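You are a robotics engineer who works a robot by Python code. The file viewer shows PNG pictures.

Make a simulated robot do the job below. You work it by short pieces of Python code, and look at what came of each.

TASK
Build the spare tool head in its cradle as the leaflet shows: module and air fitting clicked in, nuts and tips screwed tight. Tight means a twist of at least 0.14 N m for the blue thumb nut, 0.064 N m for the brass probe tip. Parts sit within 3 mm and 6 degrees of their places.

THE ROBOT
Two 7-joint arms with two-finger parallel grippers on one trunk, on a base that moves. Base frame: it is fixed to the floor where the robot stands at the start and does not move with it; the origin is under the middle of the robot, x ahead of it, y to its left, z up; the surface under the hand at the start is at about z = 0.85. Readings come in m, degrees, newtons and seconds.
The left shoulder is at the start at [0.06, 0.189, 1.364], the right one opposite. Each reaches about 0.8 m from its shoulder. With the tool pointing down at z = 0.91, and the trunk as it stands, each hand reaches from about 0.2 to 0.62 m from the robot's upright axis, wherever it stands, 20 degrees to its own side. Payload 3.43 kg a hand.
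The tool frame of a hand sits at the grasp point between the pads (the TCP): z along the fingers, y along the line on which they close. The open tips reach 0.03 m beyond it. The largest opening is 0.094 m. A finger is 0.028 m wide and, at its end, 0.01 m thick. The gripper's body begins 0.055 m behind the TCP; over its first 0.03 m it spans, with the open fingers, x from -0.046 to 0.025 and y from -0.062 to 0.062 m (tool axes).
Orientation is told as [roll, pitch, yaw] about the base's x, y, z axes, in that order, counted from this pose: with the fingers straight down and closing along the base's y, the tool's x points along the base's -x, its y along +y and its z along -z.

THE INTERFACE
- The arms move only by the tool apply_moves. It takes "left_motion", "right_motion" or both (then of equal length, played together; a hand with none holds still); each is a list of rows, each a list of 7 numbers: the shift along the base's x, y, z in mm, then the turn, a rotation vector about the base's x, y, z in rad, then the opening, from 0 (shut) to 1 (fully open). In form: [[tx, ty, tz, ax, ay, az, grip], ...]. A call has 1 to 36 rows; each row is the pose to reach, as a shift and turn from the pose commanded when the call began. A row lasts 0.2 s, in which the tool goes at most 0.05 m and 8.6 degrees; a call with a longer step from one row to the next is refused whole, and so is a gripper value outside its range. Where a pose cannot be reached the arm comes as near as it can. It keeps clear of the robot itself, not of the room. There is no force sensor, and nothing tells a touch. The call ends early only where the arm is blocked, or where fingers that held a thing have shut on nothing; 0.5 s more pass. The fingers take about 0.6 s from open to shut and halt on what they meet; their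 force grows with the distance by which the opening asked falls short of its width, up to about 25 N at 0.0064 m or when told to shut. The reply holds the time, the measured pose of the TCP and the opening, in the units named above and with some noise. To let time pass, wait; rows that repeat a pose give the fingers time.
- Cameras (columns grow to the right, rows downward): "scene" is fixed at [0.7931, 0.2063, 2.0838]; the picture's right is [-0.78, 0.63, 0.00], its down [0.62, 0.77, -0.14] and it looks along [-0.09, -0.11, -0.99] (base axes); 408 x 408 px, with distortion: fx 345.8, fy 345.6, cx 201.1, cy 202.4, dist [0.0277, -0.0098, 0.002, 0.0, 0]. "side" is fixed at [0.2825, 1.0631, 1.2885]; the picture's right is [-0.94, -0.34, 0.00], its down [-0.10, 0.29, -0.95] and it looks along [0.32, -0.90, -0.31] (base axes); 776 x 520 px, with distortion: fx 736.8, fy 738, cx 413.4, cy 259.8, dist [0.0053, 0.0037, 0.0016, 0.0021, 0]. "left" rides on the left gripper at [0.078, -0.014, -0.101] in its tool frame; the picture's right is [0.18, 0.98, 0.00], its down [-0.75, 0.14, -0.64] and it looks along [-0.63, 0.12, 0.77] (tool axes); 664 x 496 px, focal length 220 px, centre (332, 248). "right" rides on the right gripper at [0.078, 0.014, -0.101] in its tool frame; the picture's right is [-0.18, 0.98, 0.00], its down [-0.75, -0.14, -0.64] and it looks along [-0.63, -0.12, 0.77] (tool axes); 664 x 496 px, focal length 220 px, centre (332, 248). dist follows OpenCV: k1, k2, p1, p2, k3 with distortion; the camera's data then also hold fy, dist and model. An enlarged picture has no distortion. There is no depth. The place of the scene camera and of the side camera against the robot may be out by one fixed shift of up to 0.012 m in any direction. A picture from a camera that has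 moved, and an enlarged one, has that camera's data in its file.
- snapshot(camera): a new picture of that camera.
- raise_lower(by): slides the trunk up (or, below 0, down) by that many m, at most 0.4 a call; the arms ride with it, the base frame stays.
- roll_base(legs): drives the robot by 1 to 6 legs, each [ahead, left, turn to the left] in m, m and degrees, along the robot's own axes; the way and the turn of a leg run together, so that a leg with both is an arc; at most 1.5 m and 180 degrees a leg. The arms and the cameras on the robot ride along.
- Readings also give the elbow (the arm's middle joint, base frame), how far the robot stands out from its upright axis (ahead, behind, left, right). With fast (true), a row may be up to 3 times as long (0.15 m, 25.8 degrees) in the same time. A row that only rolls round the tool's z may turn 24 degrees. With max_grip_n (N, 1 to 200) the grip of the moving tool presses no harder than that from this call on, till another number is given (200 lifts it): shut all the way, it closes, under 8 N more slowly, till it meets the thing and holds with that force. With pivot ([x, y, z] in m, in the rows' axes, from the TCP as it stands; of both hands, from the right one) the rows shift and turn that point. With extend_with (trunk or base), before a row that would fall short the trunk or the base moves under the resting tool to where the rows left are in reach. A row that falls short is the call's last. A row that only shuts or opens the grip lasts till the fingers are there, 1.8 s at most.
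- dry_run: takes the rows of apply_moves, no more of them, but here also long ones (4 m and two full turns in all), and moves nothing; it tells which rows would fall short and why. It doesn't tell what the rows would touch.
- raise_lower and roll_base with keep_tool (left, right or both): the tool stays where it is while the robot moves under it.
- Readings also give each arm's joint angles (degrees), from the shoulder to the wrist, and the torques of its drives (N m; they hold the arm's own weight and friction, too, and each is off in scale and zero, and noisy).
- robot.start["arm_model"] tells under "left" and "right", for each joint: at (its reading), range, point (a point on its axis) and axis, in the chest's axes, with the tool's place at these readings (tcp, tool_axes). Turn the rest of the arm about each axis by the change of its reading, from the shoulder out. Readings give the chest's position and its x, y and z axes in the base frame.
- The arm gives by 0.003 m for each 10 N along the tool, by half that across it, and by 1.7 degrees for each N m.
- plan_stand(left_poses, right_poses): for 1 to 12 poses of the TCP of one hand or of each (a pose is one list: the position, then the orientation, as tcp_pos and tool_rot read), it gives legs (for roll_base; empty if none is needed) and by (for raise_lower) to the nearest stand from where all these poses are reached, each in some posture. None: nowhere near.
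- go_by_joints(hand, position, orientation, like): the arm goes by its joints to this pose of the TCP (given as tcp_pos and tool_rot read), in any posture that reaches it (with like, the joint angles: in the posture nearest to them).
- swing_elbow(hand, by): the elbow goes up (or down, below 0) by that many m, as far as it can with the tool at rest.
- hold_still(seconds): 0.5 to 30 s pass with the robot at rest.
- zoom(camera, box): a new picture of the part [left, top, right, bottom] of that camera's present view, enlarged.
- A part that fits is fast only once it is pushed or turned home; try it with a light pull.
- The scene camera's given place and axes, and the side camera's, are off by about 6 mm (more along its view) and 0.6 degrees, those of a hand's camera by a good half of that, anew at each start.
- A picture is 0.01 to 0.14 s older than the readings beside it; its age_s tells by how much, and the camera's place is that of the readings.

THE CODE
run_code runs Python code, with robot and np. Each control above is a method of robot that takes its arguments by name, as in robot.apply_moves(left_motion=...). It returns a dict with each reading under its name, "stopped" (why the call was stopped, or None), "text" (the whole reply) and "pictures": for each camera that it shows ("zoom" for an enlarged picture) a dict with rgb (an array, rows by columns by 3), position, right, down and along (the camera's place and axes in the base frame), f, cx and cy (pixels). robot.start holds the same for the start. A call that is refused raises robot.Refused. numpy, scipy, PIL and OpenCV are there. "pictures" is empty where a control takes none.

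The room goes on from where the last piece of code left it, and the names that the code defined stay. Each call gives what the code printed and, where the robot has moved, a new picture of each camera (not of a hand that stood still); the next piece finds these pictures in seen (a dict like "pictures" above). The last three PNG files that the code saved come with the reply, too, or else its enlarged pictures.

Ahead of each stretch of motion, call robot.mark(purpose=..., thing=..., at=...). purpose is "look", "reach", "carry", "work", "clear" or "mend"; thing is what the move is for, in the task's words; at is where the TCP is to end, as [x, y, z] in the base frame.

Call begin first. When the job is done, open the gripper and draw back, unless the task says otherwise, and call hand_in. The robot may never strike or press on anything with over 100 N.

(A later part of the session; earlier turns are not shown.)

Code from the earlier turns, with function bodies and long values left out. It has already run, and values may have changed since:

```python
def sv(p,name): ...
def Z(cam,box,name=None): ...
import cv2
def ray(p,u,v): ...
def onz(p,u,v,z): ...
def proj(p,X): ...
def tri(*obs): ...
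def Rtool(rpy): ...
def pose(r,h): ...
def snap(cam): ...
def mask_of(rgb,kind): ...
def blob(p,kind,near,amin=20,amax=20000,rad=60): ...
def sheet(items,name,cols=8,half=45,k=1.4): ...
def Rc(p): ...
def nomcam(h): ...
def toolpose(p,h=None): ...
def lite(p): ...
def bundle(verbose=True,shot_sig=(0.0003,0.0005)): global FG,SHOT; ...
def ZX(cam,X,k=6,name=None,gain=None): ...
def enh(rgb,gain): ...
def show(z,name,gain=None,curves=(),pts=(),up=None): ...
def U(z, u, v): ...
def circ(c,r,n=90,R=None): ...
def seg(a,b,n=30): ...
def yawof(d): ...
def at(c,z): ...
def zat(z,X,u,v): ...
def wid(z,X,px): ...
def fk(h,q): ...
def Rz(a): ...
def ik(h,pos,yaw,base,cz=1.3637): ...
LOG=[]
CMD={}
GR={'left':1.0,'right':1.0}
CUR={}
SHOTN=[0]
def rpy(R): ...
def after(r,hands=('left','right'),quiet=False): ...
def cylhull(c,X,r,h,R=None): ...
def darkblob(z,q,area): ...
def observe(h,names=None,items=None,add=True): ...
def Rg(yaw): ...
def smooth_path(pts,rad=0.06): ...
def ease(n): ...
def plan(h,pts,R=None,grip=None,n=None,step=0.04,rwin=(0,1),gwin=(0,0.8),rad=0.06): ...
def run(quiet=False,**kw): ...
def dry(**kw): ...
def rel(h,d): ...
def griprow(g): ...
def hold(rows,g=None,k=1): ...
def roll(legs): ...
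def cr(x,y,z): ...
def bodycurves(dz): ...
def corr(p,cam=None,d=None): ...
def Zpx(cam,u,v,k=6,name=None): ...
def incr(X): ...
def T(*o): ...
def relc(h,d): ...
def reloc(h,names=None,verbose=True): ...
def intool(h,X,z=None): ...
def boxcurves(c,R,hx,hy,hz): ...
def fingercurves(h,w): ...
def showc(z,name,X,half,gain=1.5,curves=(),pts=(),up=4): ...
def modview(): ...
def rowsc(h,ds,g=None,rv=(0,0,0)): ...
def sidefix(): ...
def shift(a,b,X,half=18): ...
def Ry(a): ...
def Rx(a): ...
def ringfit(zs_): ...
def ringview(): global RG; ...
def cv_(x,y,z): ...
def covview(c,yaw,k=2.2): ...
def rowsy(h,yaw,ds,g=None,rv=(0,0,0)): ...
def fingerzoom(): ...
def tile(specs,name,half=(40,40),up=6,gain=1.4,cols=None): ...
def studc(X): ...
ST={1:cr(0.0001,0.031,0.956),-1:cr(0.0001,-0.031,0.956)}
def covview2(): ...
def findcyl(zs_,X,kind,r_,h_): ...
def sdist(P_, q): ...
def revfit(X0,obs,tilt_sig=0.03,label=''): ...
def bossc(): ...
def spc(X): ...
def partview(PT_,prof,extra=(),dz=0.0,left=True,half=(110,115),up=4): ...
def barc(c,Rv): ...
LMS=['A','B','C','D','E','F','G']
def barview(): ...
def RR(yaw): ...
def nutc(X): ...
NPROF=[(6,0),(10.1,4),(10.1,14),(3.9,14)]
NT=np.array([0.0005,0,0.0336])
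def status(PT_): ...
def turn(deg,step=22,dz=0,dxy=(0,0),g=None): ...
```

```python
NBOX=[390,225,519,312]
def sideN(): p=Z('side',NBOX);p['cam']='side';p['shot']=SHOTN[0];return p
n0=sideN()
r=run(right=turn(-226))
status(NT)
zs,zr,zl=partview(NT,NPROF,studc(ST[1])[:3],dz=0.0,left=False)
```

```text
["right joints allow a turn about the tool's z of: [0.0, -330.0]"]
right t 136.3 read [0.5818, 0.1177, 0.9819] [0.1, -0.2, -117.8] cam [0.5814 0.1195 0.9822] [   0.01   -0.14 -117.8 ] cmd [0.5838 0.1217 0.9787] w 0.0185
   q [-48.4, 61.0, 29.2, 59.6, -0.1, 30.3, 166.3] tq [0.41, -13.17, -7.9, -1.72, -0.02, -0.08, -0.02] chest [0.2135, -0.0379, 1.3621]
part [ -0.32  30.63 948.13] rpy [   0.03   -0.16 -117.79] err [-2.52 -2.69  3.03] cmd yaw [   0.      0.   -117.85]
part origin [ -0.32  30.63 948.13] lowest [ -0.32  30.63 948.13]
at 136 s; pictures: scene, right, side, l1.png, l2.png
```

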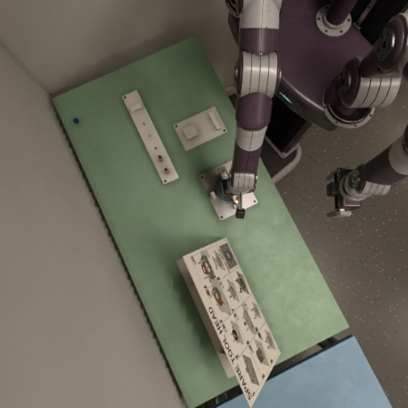

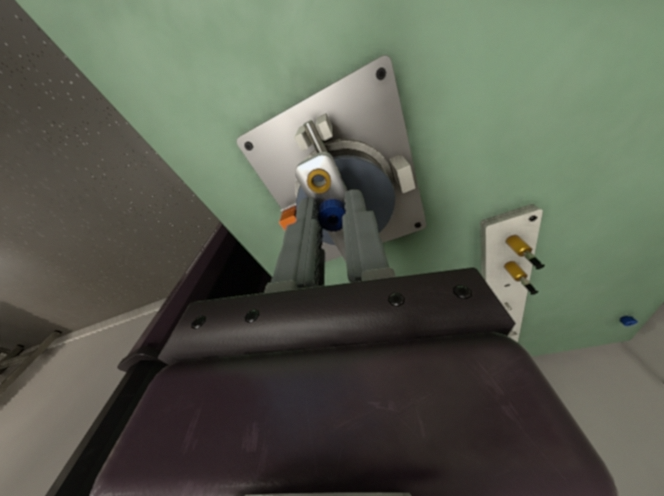

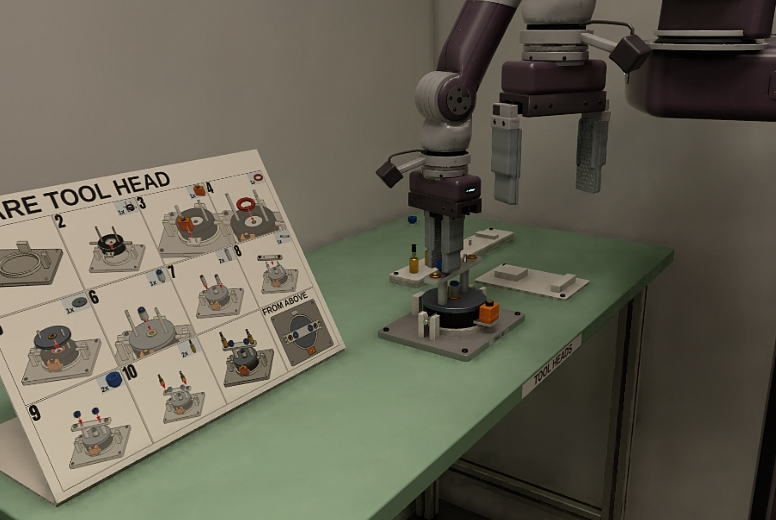

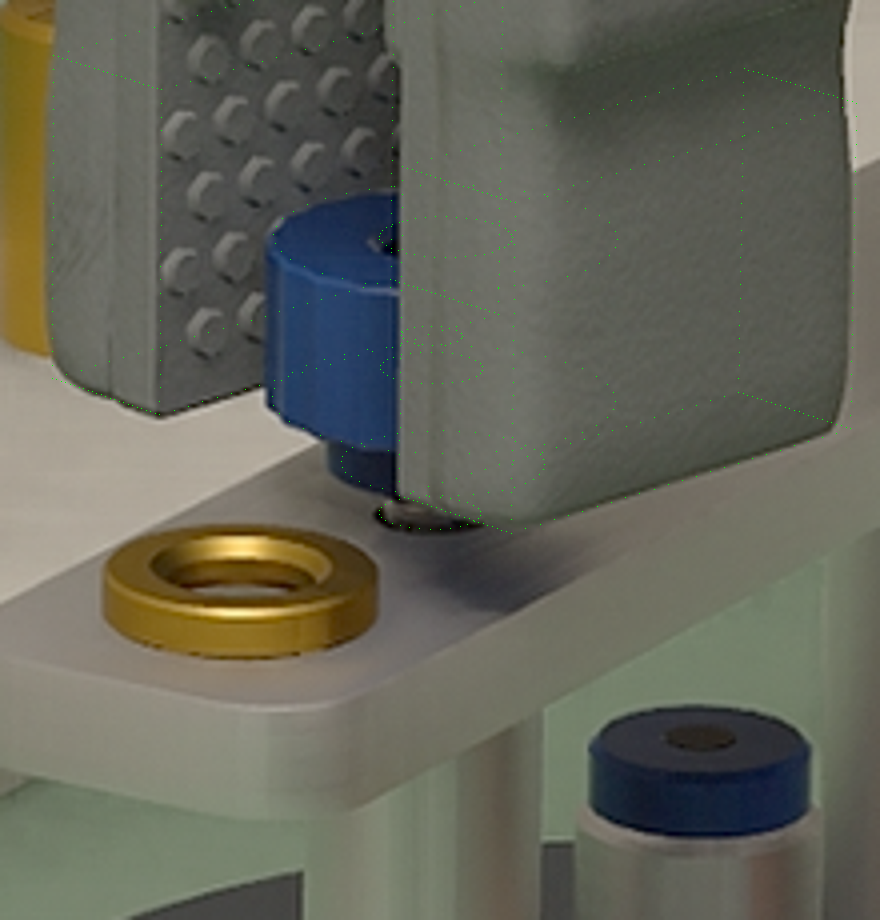

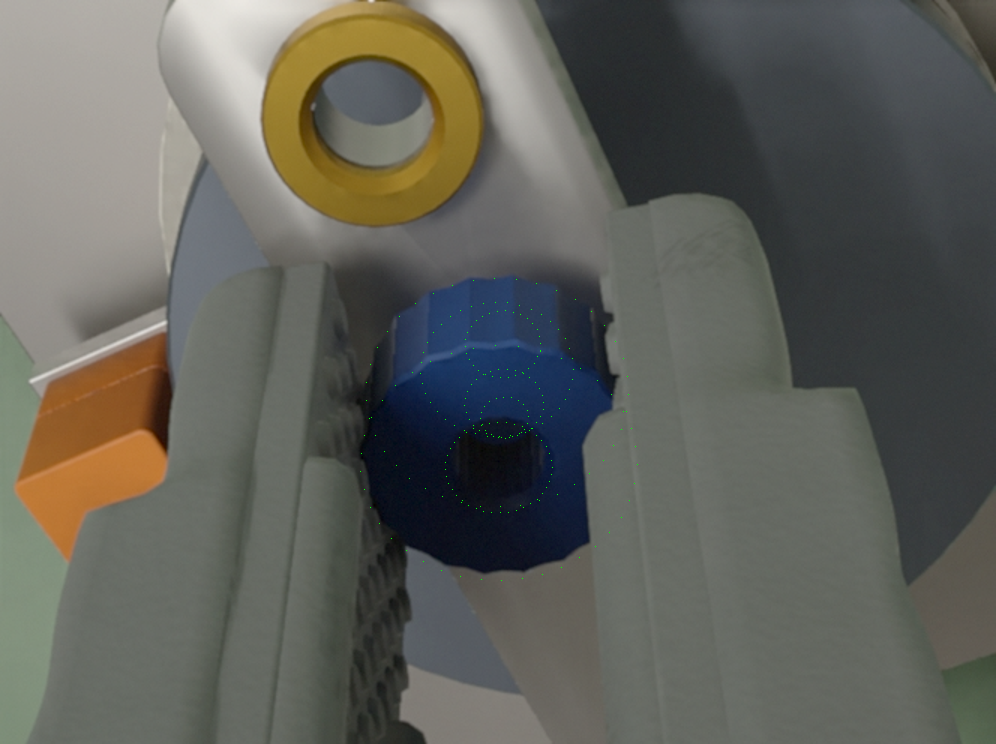

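```python
def prof(deg,step=23.6):
    n=int(np.ceil(abs(deg)/step+0.8));w=np.ones(n)
    if n>2: w[0]=w[-1]=0.6
    return np.cumsum(w)/w.sum()
def cycle(back,fwd,relieve,up,gopen,dxy=(0,0),pitch=1.0):
    ax=-CMD['right'][1][:,2]
    def row(k,z,a,g): return [float(dxy[0]*k),float(dxy[1]*k),float(z),*map(float,ax*np.radians(a)),float(g)]
    rows=[row(0,relieve,0,0)] if abs(relieve)>0.3 else []
    if not rows: up+=relieve;relieve=0
    rows+=[row(0,relieve,0,gopen)]+[row(k,relieve+up*k,back*k,gopen) for k in prof(back)]+[row(1,relieve+up,back,0)]
    if fwd: rows+=[row(1,relieve+up-pitch*fwd/360*k,back-fwd*k,0) for k in prof(fwd)]
    return rows
def nutz(X):
    z=sideN();m=mask_of(z['rgb'],'blue').astype(np.uint8);c=corr(z);q=proj(c,at(X,0.955))
    cs,_=cv2.findContours(m,cv2.RETR_EXTERNAL,cv2.CHAIN_APPROX_NONE);pts=np.vstack([k.reshape(-1,2) for k in cs if cv2.contourArea(k)>60 and np.linalg.norm(k.reshape(-1,2).mean(0)-q)<45])
    ref=proj(c,circ(at(X,0.959),0.0100,360));ref=ref[ref[:,1]<ref[:,1].mean()];ref=ref[np.argsort(ref[:,0])];d=[]
    for u in np.unique(pts[:,0]):
        if abs(u-ref[:,0].mean())<33: d.append(np.interp(u,ref[:,0],ref[:,1])-(pts[pts[:,0]==u,1].min()-0.5))
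    s=np.linalg.norm(proj(c,at(X,0.959))-proj(c,at(X,0.960)));return round(float(np.median(d)/s),2)
print('gap',nutz(ST[1]))
rows=cycle(333,333,1.8,1.2,0.31,(0.3,0));print(len(rows));dry(right=rows)
r=run(right=rows);NT=np.array([0,0,0.0348])
status(NT);print('gap',nutz(ST[1]))
zs,zr,zl=partview(NT,NPROF,studc(ST[1])[:3],dz=0.0,left=False)
```

```text
gap 2.72
33
every row is in reach
["right joints allow a turn about the tool's z of: [0.0, -330.0]"]
right t 144.1 read [0.5818, 0.1193, 0.9823] [0.0, 0.0, -118.1] cam [0.5823 0.12   0.9811] [  -0.04    0.14 -118.04] cmd [0.5841 0.1217 0.9808] w 0.0185
   q [-48.3, 61.1, 28.7, 60.2, 0.0, 29.9, 166.4] tq [0.79, -14.15, -8.56, -1.64, -0.12, 0.42, -0.03] chest [0.2141, -0.0373, 1.3621]
part [  0.35  30.82 946.9 ] rpy [   0.01    0.1  -117.95] err [-1.96 -2.37  0.92] cmd yaw [   0.      0.   -117.85]
gap 1.96
part origin [  0.35  30.82 946.9 ] lowest [  0.35  30.82 946.9 ]
at 144 s; pictures: scene, side, l1.png, l2.png
```

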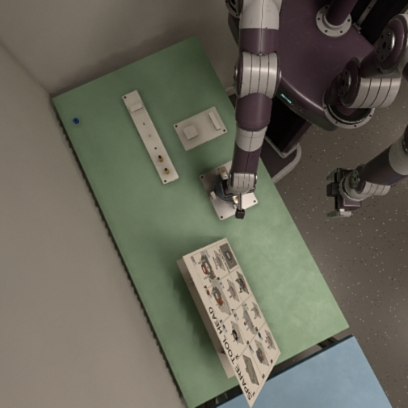

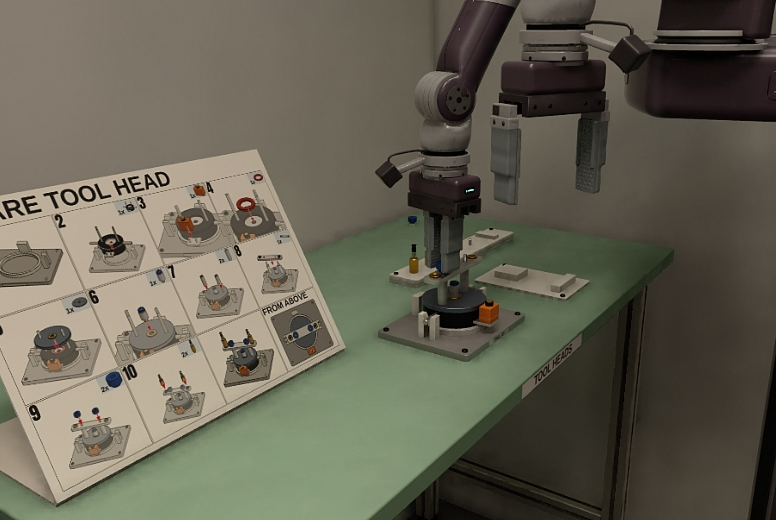

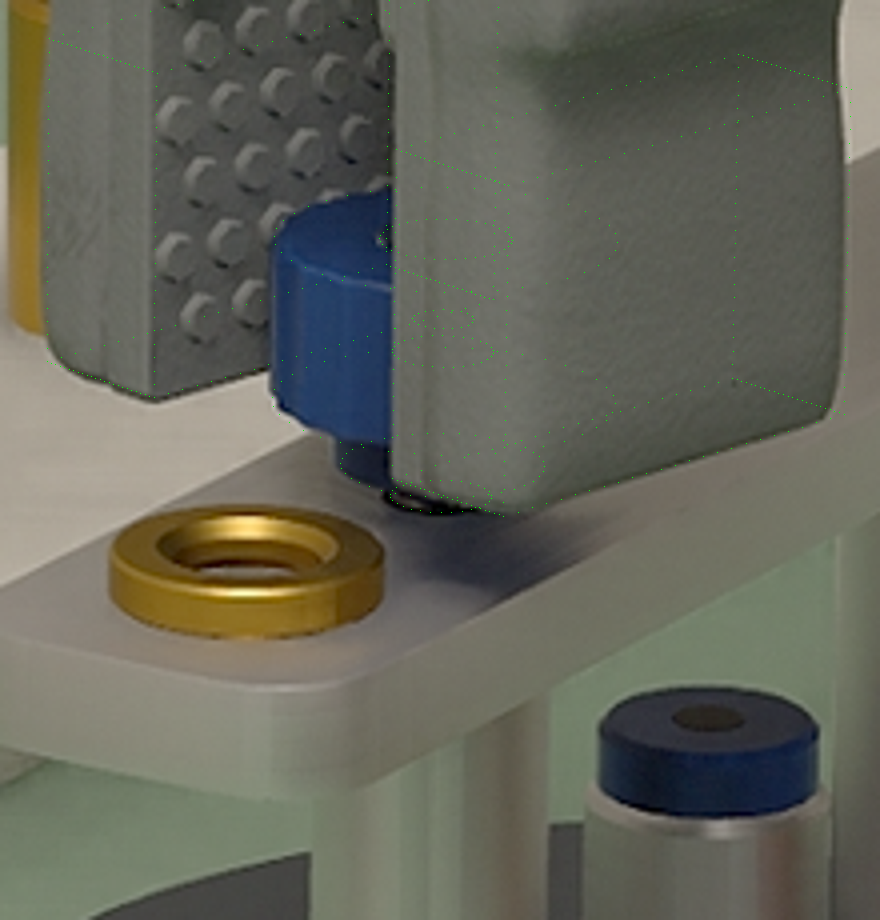

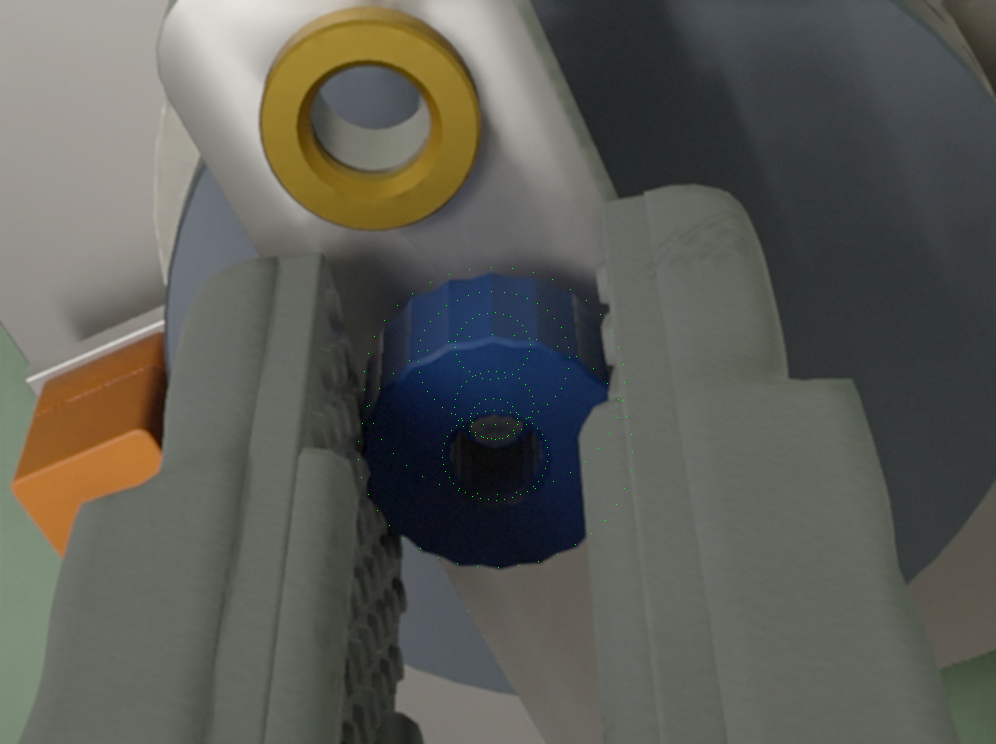

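```python
r=run(right=cycle(333,333,0,0,0.31),max_grip_n=15)
status(NT);print('gap',nutz(ST[1]))
zs,zr,zl=partview(NT,NPROF,[circ(at(ST[1],0.945),0.0062,50)],dz=0.0,left=False)
print([e['right_joint torques'][6] for e in LOG[-40:]])
```

```text
["right joints allow a turn about the tool's z of: [0.0, -330.0]"]
right t 152.0 read [0.5817, 0.1197, 0.9819] [-0.1, -0.4, -118.4] cam [0.5817 0.1199 0.9801] [  -0.05   -0.25 -118.2 ] cmd [0.5841 0.1217 0.9799] w 0.0186
   q [-48.4, 61.7, 28.0, 60.2, 0.0, 30.3, 166.6] tq [0.74, -15.23, -10.49, -3.46, 0.02, -0.29, -0.07] chest [0.2139, -0.0381, 1.3621]
part [ -0.69  30.08 945.8 ] rpy [  -0.05   -0.28 -118.2 ] err [-3.   -2.65  0.75] cmd yaw [   0.      0.   -117.85]
gap 0.79
part origin [ -0.69  30.08 945.8 ] lowest [ -0.69  30.08 945.8 ]
[-0.01, -0.01, 0.01, -0.07, -0.09, -0.06, -0.01, -0.01, -0.08, -0.01, -0.04, -0.02, -0.07, -0.07, 0.0, -0.05, -0.05, -0.02, -0.03, -0.01, -0.07, -0.01, -0.04, -0.02, -0.03, -0.08, 0.0, -0.06, -0.11, 0.0, -0.02, -0.04, -0.08, -0.06, 0.0, -0.03, -0.02, -0.02, -0.03, -0.07]
at 152 s; pictures: scene, side, l1.png, l2.png
```

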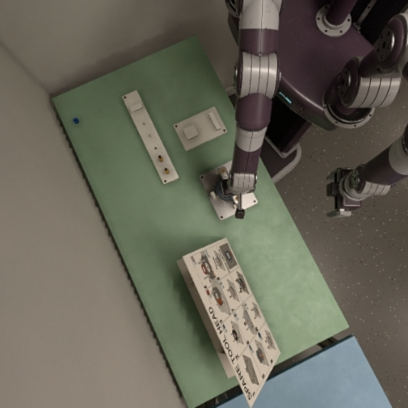

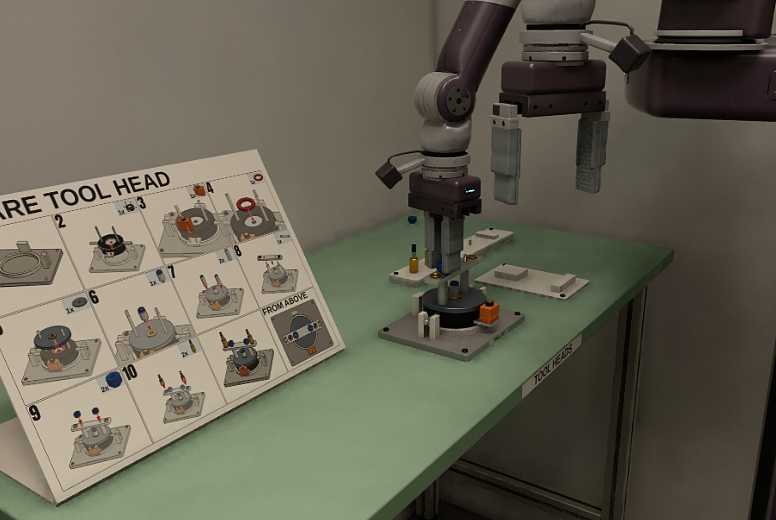

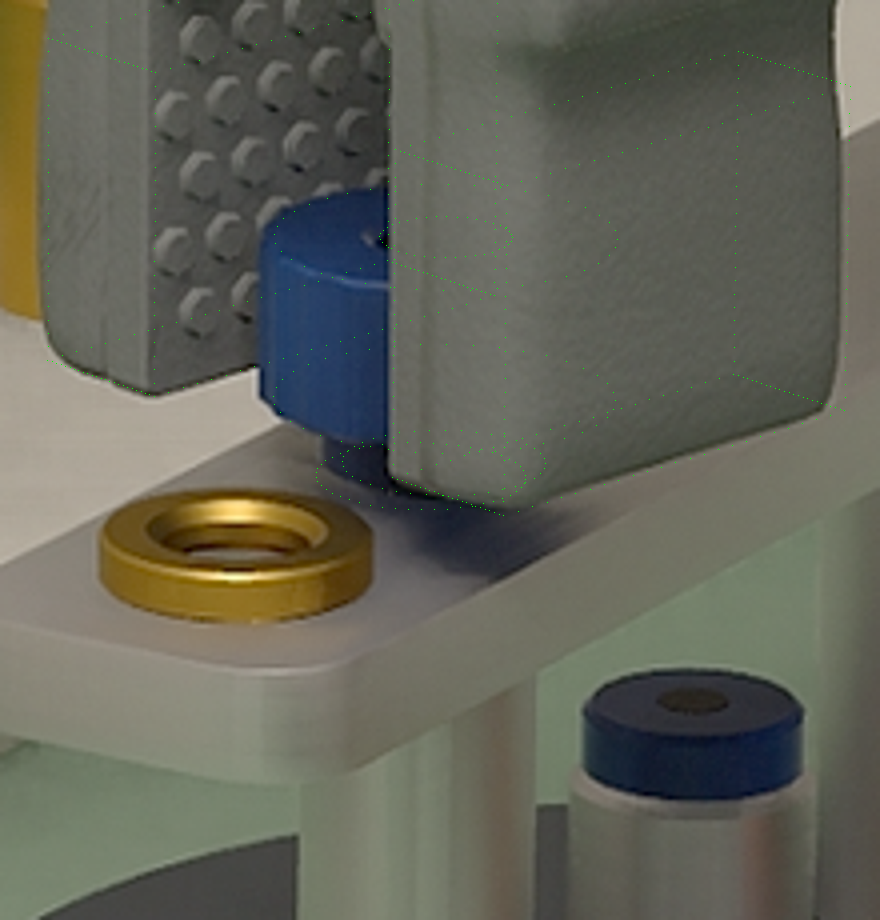

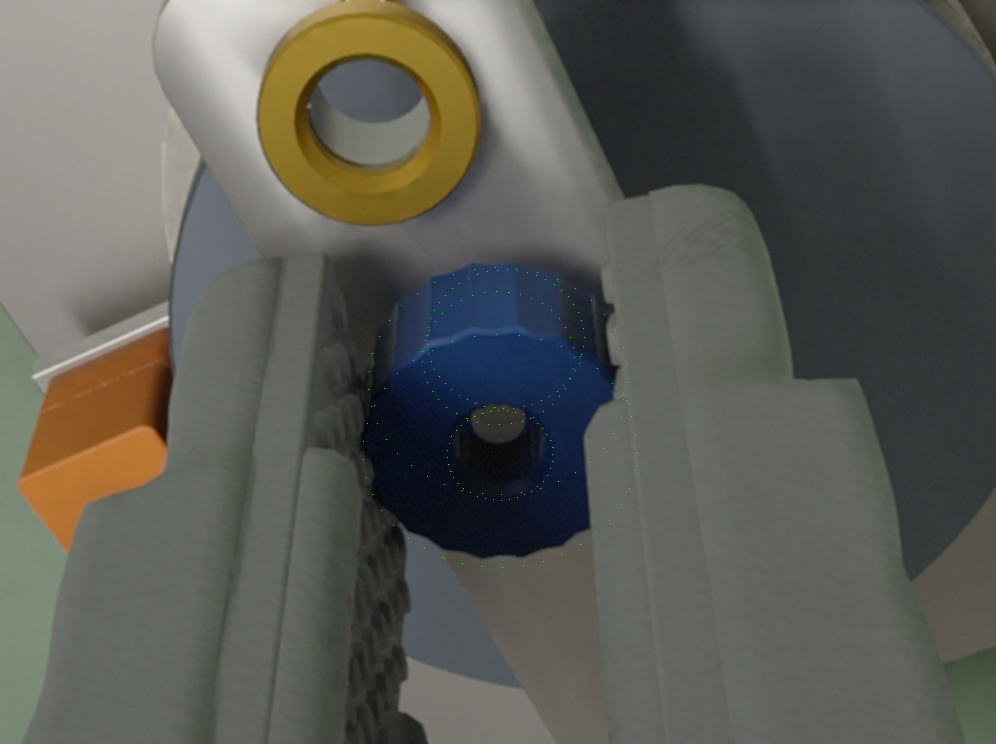

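```python
r=run(right=cycle(333,333,0,0.1,0.31,(0.2,0.1)),max_grip_n=12)
status(NT);print('gap',nutz(ST[1]))
zs,zr,zl=partview(NT,NPROF,[circ(at(ST[1],0.945),0.0062,50)],dz=0.0,left=False)
```

```text
["right joints allow a turn about the tool's z of: [0.0, -330.0]"]
right t 160.0 read [0.584, 0.1198, 0.9803] [0.1, -0.1, -118.0] cam [0.5829 0.1196 0.9798] [   0.09   -0.03 -118.04] cmd [0.5843 0.1218 0.979 ] w 0.0191
   q [-48.4, 61.8, 27.8, 60.4, -0.2, 29.8, 166.6] tq [0.69, -14.25, -8.97, -2.0, -0.02, 0.42, -0.03] chest [0.2142, -0.0374, 1.3621]
part [  0.66  31.54 945.29] rpy [   0.1    -0.04 -117.98] err [-1.68 -1.74  1.06] cmd yaw [   0.      0.   -117.85]
gap 0.19
part origin [  0.66  31.54 945.29] lowest [  0.66  31.54 945.29]
at 160 s; pictures: scene, side, l1.png, l2.png
```

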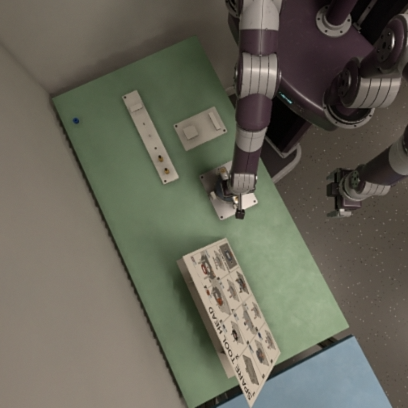

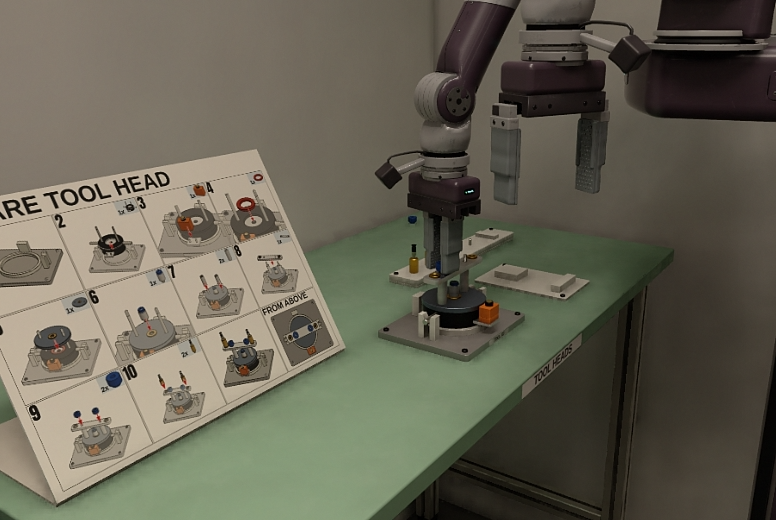

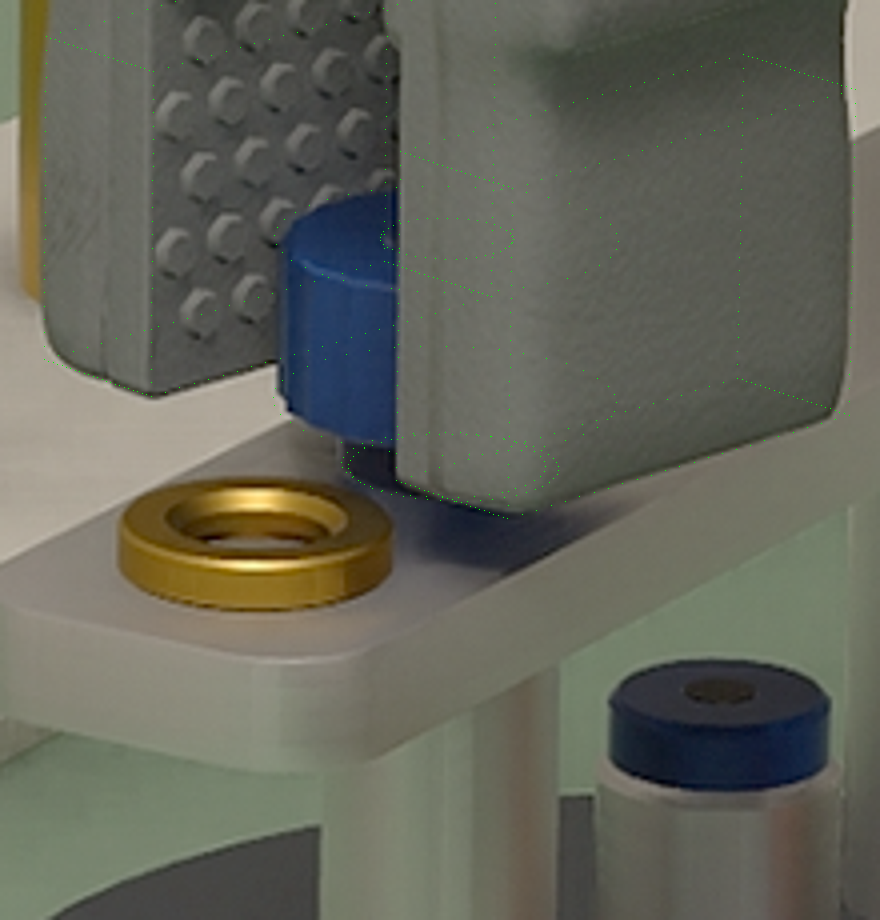

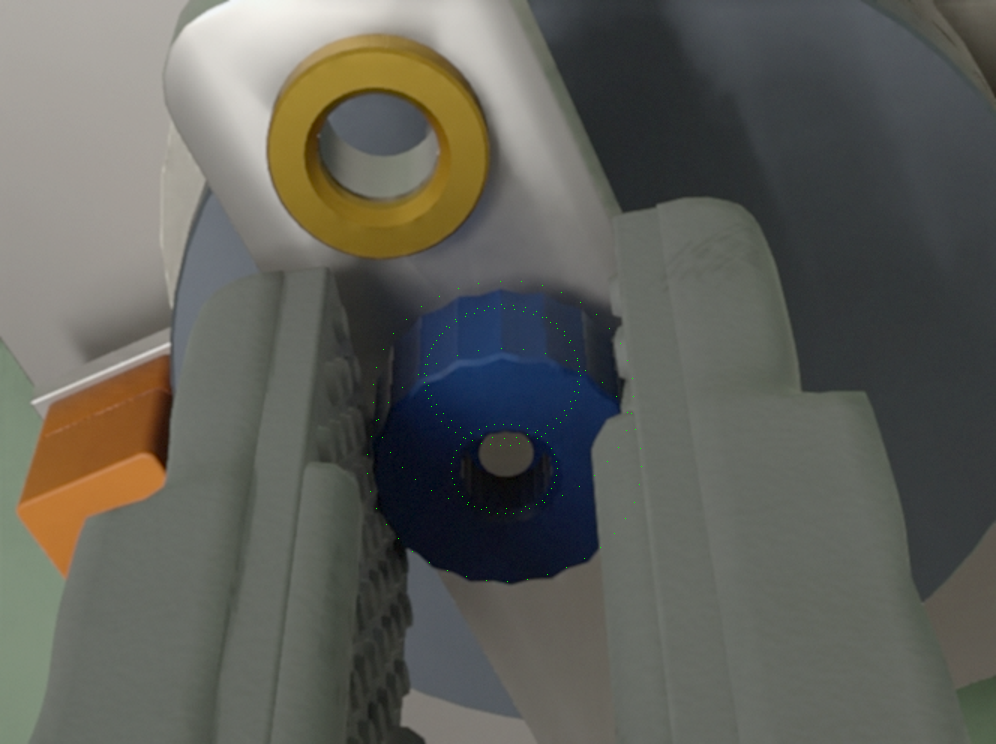

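```python
import inspect
print(LOG[-1]['text'])
print(nutz(ST[1]))
status(NT)
_=partview(NT,NPROF,studc(ST[1]),left=False)
```

```text
time_s: 160.0
left_tcp_pos: [0.4095, 0.3146, 1.1404]
left_tool_rot: [-0.4, 0.3, -41.7]
left_grip_width: 0.0939
left_joint angles: [50.2, 5.0, 38.8, 129.8, -2.8, 6.6, -89.1]
left_joint torques: [-0.09, -6.7, -5.39, -1.63, 0.05, -0.07, -0.02]
left_elbow: [0.3696, 0.2642, 1.6142]
right_tcp_pos: [0.584, 0.1198, 0.9803]
right_tool_rot: [0.1, -0.1, -118.0]
right_grip_width: 0.0191
right_joint angles: [-48.4, 61.8, 27.8, 60.4, -0.2, 29.8, 166.6]
right_joint torques: [0.69, -14.25, -8.97, -2.0, -0.02, 0.42, -0.03]
right_elbow: [0.4734, -0.0047, 1.4043]
right joints allow a turn about the tool's z of: [0.0, -330.0]
trunk travel left (down, up): [-0.934, 0.056]
robot x, y, heading: [0.2126, -0.038, 0.1]
stands out: [0.443, 0.255, 0.417, 0.279]
chest position: [0.2142, -0.0374, 1.3621]
chest axes: [[1.0, -0.0003, -0.0011], [0.0003, 1.0, -0.002], [0.0011, 0.002, 1.0]]
0.19
part [  0.66  31.54 945.29] rpy [   0.1    -0.04 -117.99] err [-1.68 -1.73  1.07] cmd yaw [   0.      0.   -117.85]
part origin [  0.66  31.54 945.29] lowest [  0.66  31.54 945.29]
at 160 s; pictures: l1.png, l2.png
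```

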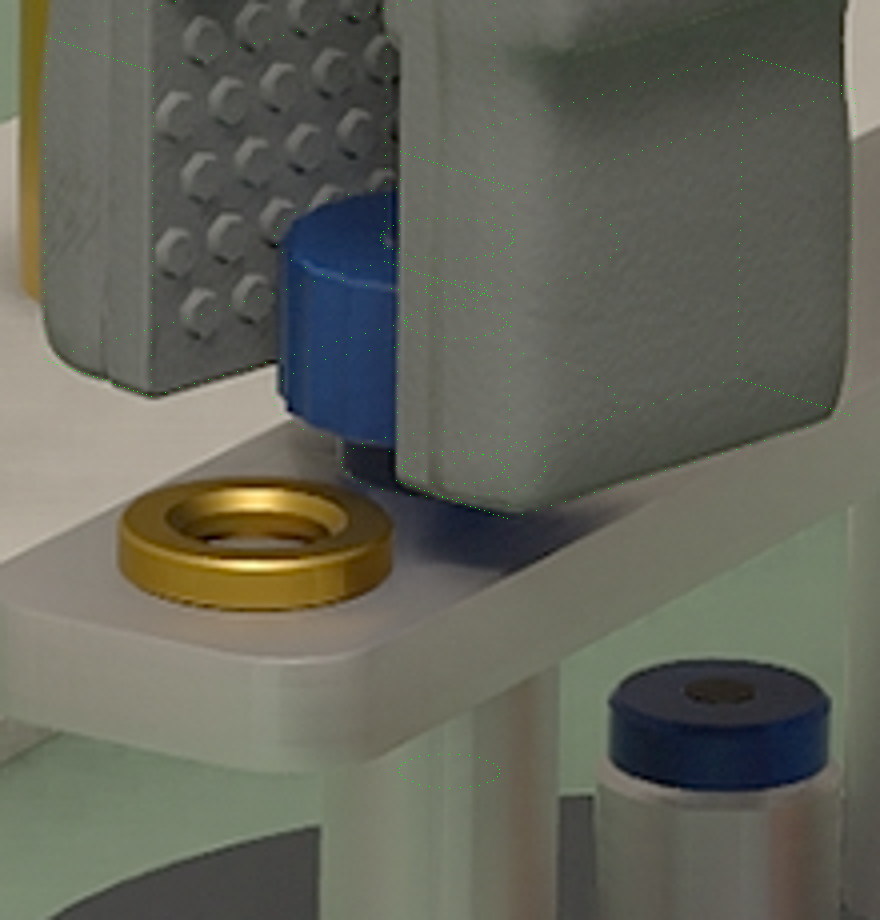

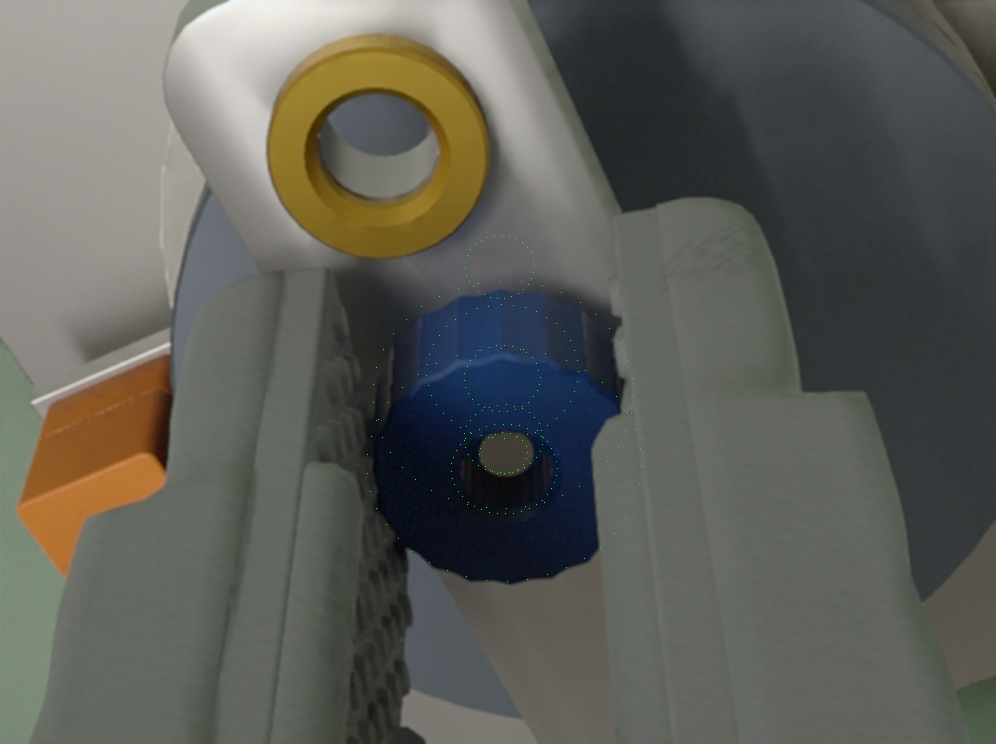

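```python
robot.mark(purpose='work',thing='blue thumb nut',at=[float(x) for x in CMD['right'][0]])
r=run(right=cycle(255,125,0,0,0.31))
status(NT);print(nutz(ST[1]))
_=partview(NT,NPROF,studc(ST[1]),left=False)
```

```text
["right joints allow a turn about the tool's z of: [130.0, -200.0]"]
right t 165.9 read [0.5819, 0.1178, 0.9807] [-0.1, -0.2, 12.1] cam [0.583  0.119  0.9797] [-0.04 -0.2  12.1 ] cmd [0.5843 0.1218 0.9787] w 0.0189
   q [-48.4, 61.5, 28.0, 61.0, -0.2, 29.3, 36.4] tq [0.98, -14.56, -9.45, -2.37, 0.12, 0.11, 0.07] chest [0.2138, -0.0376, 1.3621]
part [  0.39  30.96 945.06] rpy [-0.03 -0.18 12.16] err [-2.15 -2.29  1.18] cmd yaw [ 0.    0.   12.15]
Traceback (most recent call last):
  File "code87", line 3, in <module>
    status(NT);print(nutz(ST[1]))
                     ~~~~^^^^^^^
  File "code82", line 16, in nutz
    cs,_=cv2.findContours(m,cv2.RETR_EXTERNAL,cv2.CHAIN_APPROX_NONE);pts=np.vstack([k.reshape(-1,2) for k in cs if cv2.contourArea(k)>60 and np.linalg.norm(k.reshape(-1,2).mean(0)-q)<45])
                                                                         ~~~~~~~~~^^^^^^^^^^^^^^^^^^^^^^^^^^^^^^^^^^^^^^^^^^^^^^^^^^^^^^^^^^^^^^^^^^^^^^^^^^^^^^^^^^^^^^^^^^^^^^^^^^^^^^^^^
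ValueError: need at least one array to concatenate
at 166 s; pictures: scene, right, side, 1033_zoom.png, 1034_zoom.png, 1035_zoom.png
```

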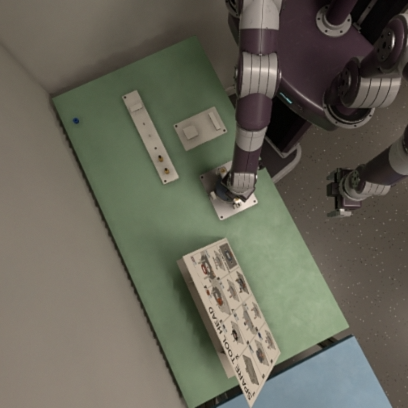

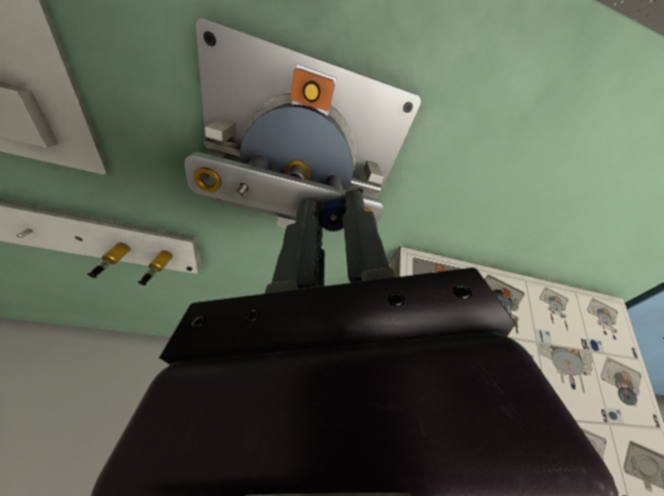

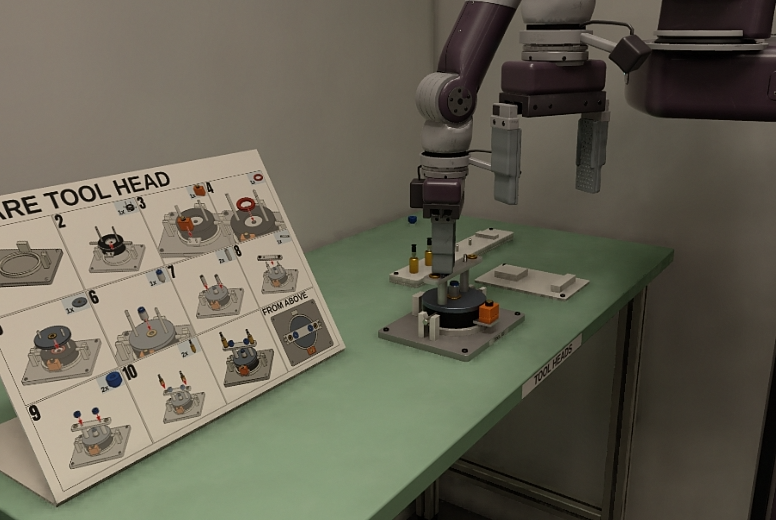

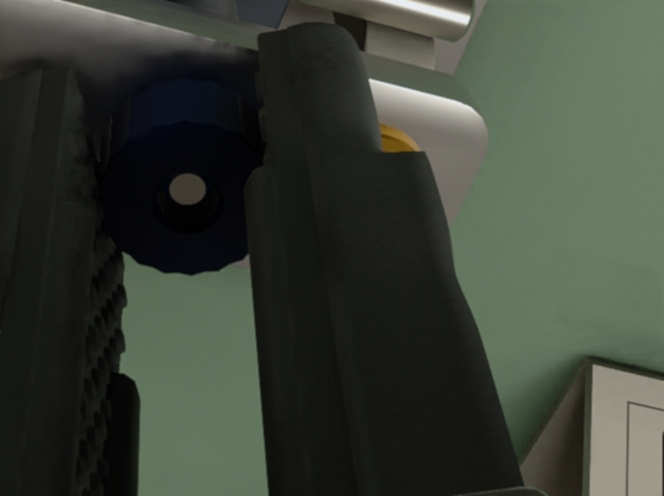

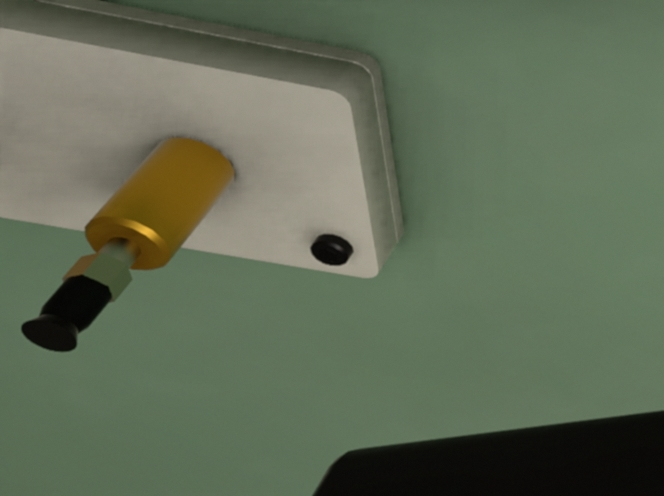

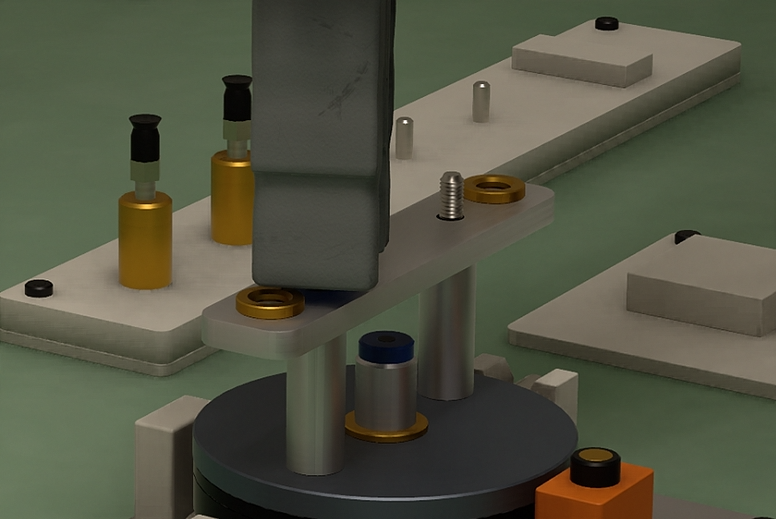

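```python
z0=partview(NT,NPROF,studc(ST[1]),left=False)[1]
r=run(right=turn(-20,step=10))
status(NT)
z1=partview(NT,NPROF,studc(ST[1]),left=False)[1]
from PIL import Image
def gam(a,g=0.5): return (255*(a/255.)**g).astype(np.uint8)
Image.fromarray(np.hstack([gam(z0['rgb']),gam(z1['rgb'])])).save('l3.png')
```

```text
part origin [  0.39  30.96 945.06] lowest [  0.39  30.96 945.06]
["right joints allow a turn about the tool's z of: [110.0, -220.0]"]
right t 166.8 read [0.5821, 0.1181, 0.9807] [-0.3, 0.1, -8.0] cam [0.5817 0.1184 0.9807] [-0.33  0.05 -8.02] cmd [0.5843 0.1218 0.9787] w 0.0194
   q [-48.4, 62.1, 27.5, 60.4, -0.2, 30.2, 56.6] tq [0.67, -15.63, -9.46, -2.36, 0.18, -0.1, -0.02] chest [0.214, -0.0379, 1.3618]
part [  0.43  30.88 945.02] rpy [-0.24  0.07 -8.06] err [-1.96 -2.24  1.15] cmd yaw [ 0.    0.   -7.85]
part origin [  0.43  30.88 945.02] lowest [  0.43  30.88 945.02]
at 167 s; pictures: scene, right, side, l1.png, l2.png, l3.png
```

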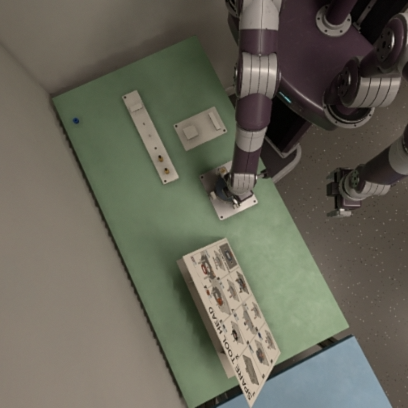

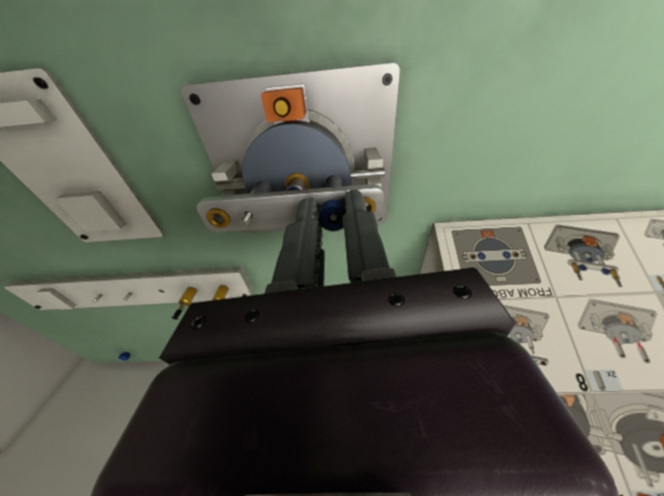

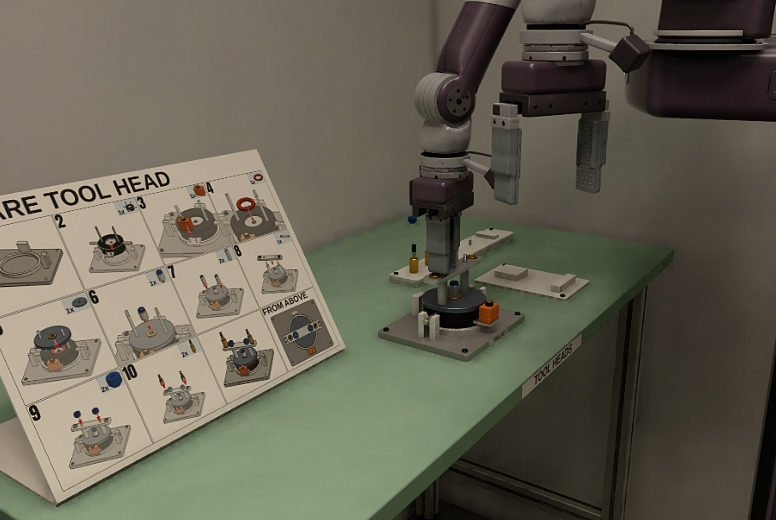

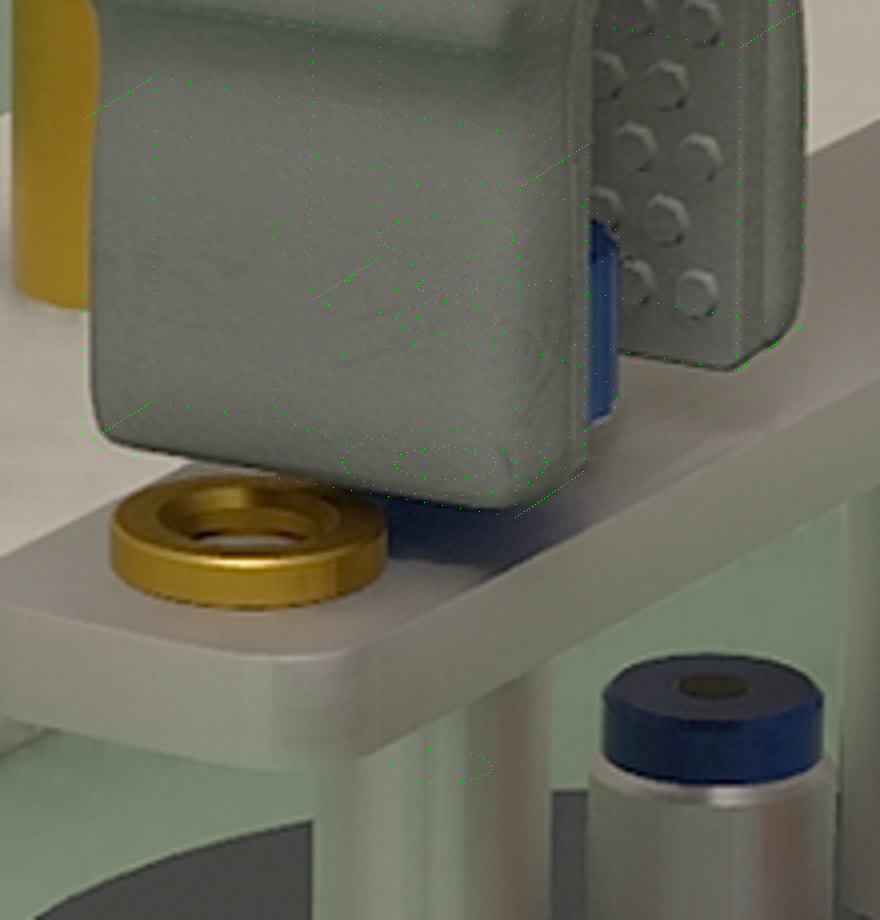

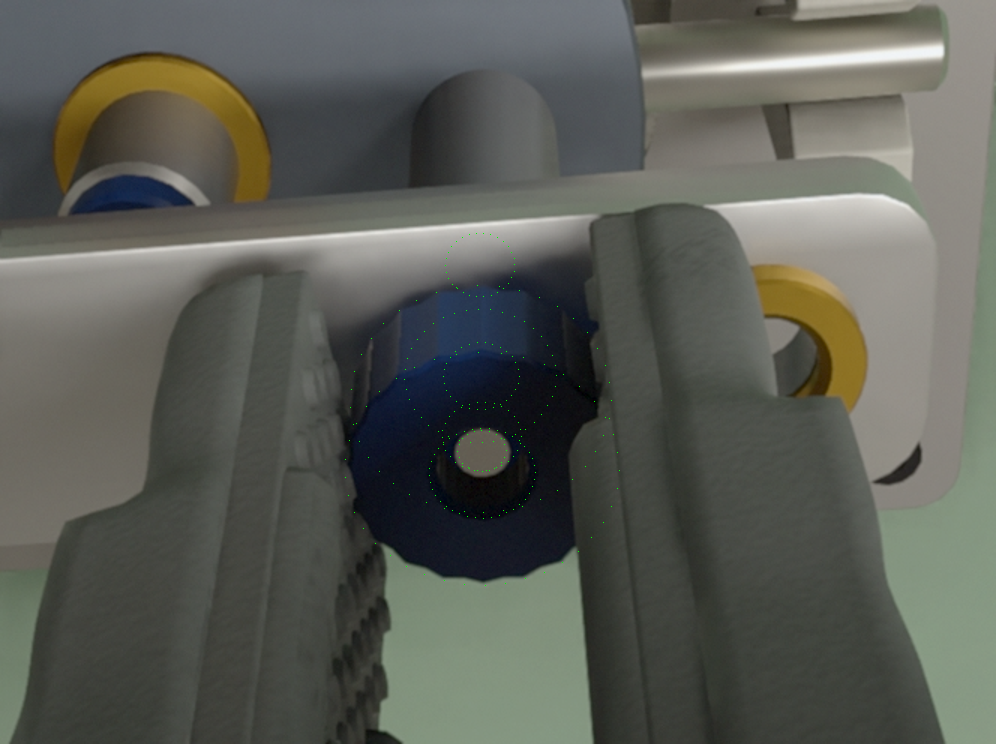

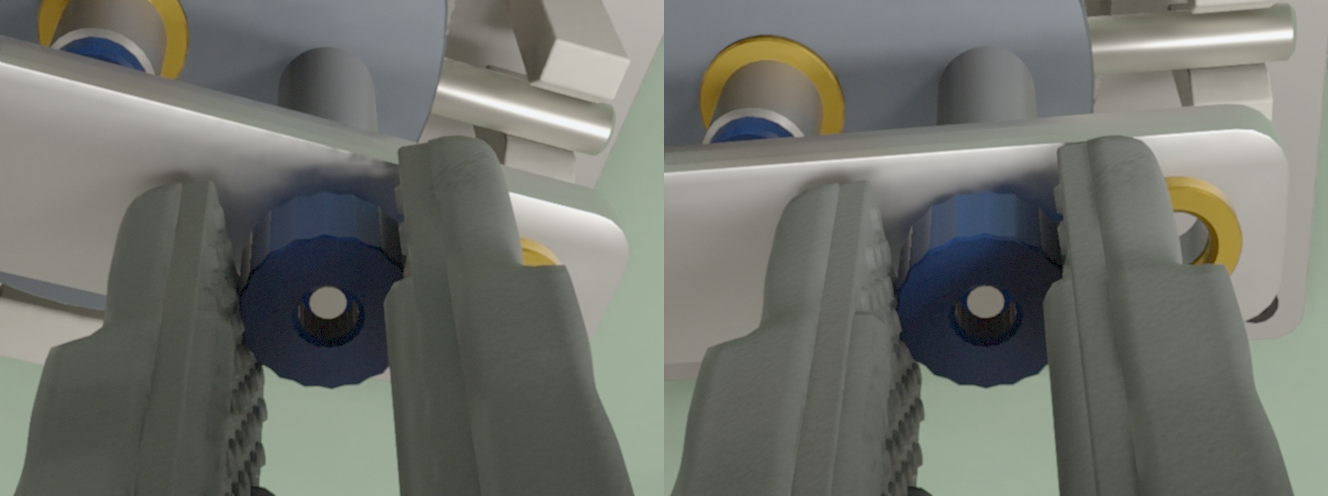

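```python
s=robot.snapshot(camera='right');print([k for k in s]);print(s['text'])
print([(e['time_s'],e['right_joint angles'][6],e['right_joint torques'][6]) for e in LOG[-25:]])
a=np.array([e['right_joint torques'][6] for e in LOG]);print(a.mean(),a.std())
a=np.array([e['left_joint torques'][6] for e in LOG]);print(a.mean(),a.std())
```

```text
['stopped', 'text', 'taken', 'pictures']
taken
[(94.9, -85.7, -0.03), (97.8, -84.2, -0.01), (102.5, -30.7, -0.07), (103.6, -30.9, -0.01), (105.6, -30.7, -0.04), (106.2, -30.9, -0.02), (109.7, -54.5, -0.03), (111.2, -54.8, -0.08), (114.6, -29.0, 0.0), (115.9, -29.0, -0.06), (116.8, -28.8, -0.11), (117.4, -29.8, 0.0), (122.2, -117.0, -0.02), (124.0, -116.8, -0.04), (129.4, -159.7, -0.08), (130.6, -159.6, -0.06), (131.2, -159.5, 0.0), (131.8, -159.7, -0.03), (133.5, -59.6, -0.02), (136.3, 166.3, -0.02), (144.1, 166.4, -0.03), (152.0, 166.6, -0.07), (160.0, 166.6, -0.03), (165.9, 36.4, 0.07), (166.8, 56.6, -0.02)]
-0.03626666666666667 0.031017127884802976
0.016666666666666666 0.02694851057521032
at 167 s; pictures: none, as the robot has not moved
```

```python
z0=z1
r=run(right=turn(-27,step=9))
status(NT)
z1=partview(NT,NPROF,studc(ST[1]),left=False)[1]
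def pair(z0,z1,box=(200,170,460,410),k=3):
    Image.fromarray(np.hstack([cv2.resize(gam(z['rgb'])[box[1]:box[3],box[0]:box[2]],None,fx=k,fy=k,interpolation=cv2.INTER_CUBIC) for z in (z0,z1)])).save('l3.png')
pair(z0,z1)
```

```text
["right joints allow a turn about the tool's z of: [80.0, -250.0]"]
right t 167.8 read [0.5826, 0.1193, 0.981] [-0.2, 0.1, -34.9] cam [0.583  0.1196 0.9799] [ -0.27   0.03 -34.86] cmd [0.5843 0.1218 0.9787] w 0.0194
   q [-48.4, 62.0, 27.6, 60.5, -0.1, 30.1, 83.3] tq [0.11, -15.47, -9.76, -2.69, 0.05, -0.1, 0.04] chest [0.2146, -0.0381, 1.3613]
part [  0.23  31.   945.11] rpy [ -0.27   0.04 -34.82] err [-2.08 -2.09  1.23] cmd yaw [  0.     0.   -34.85]
part origin [  0.23  31.   945.11] lowest [  0.23  31.   945.11]
at 168 s; pictures: scene, right, side, l1.png, l2.png, l3.png
```

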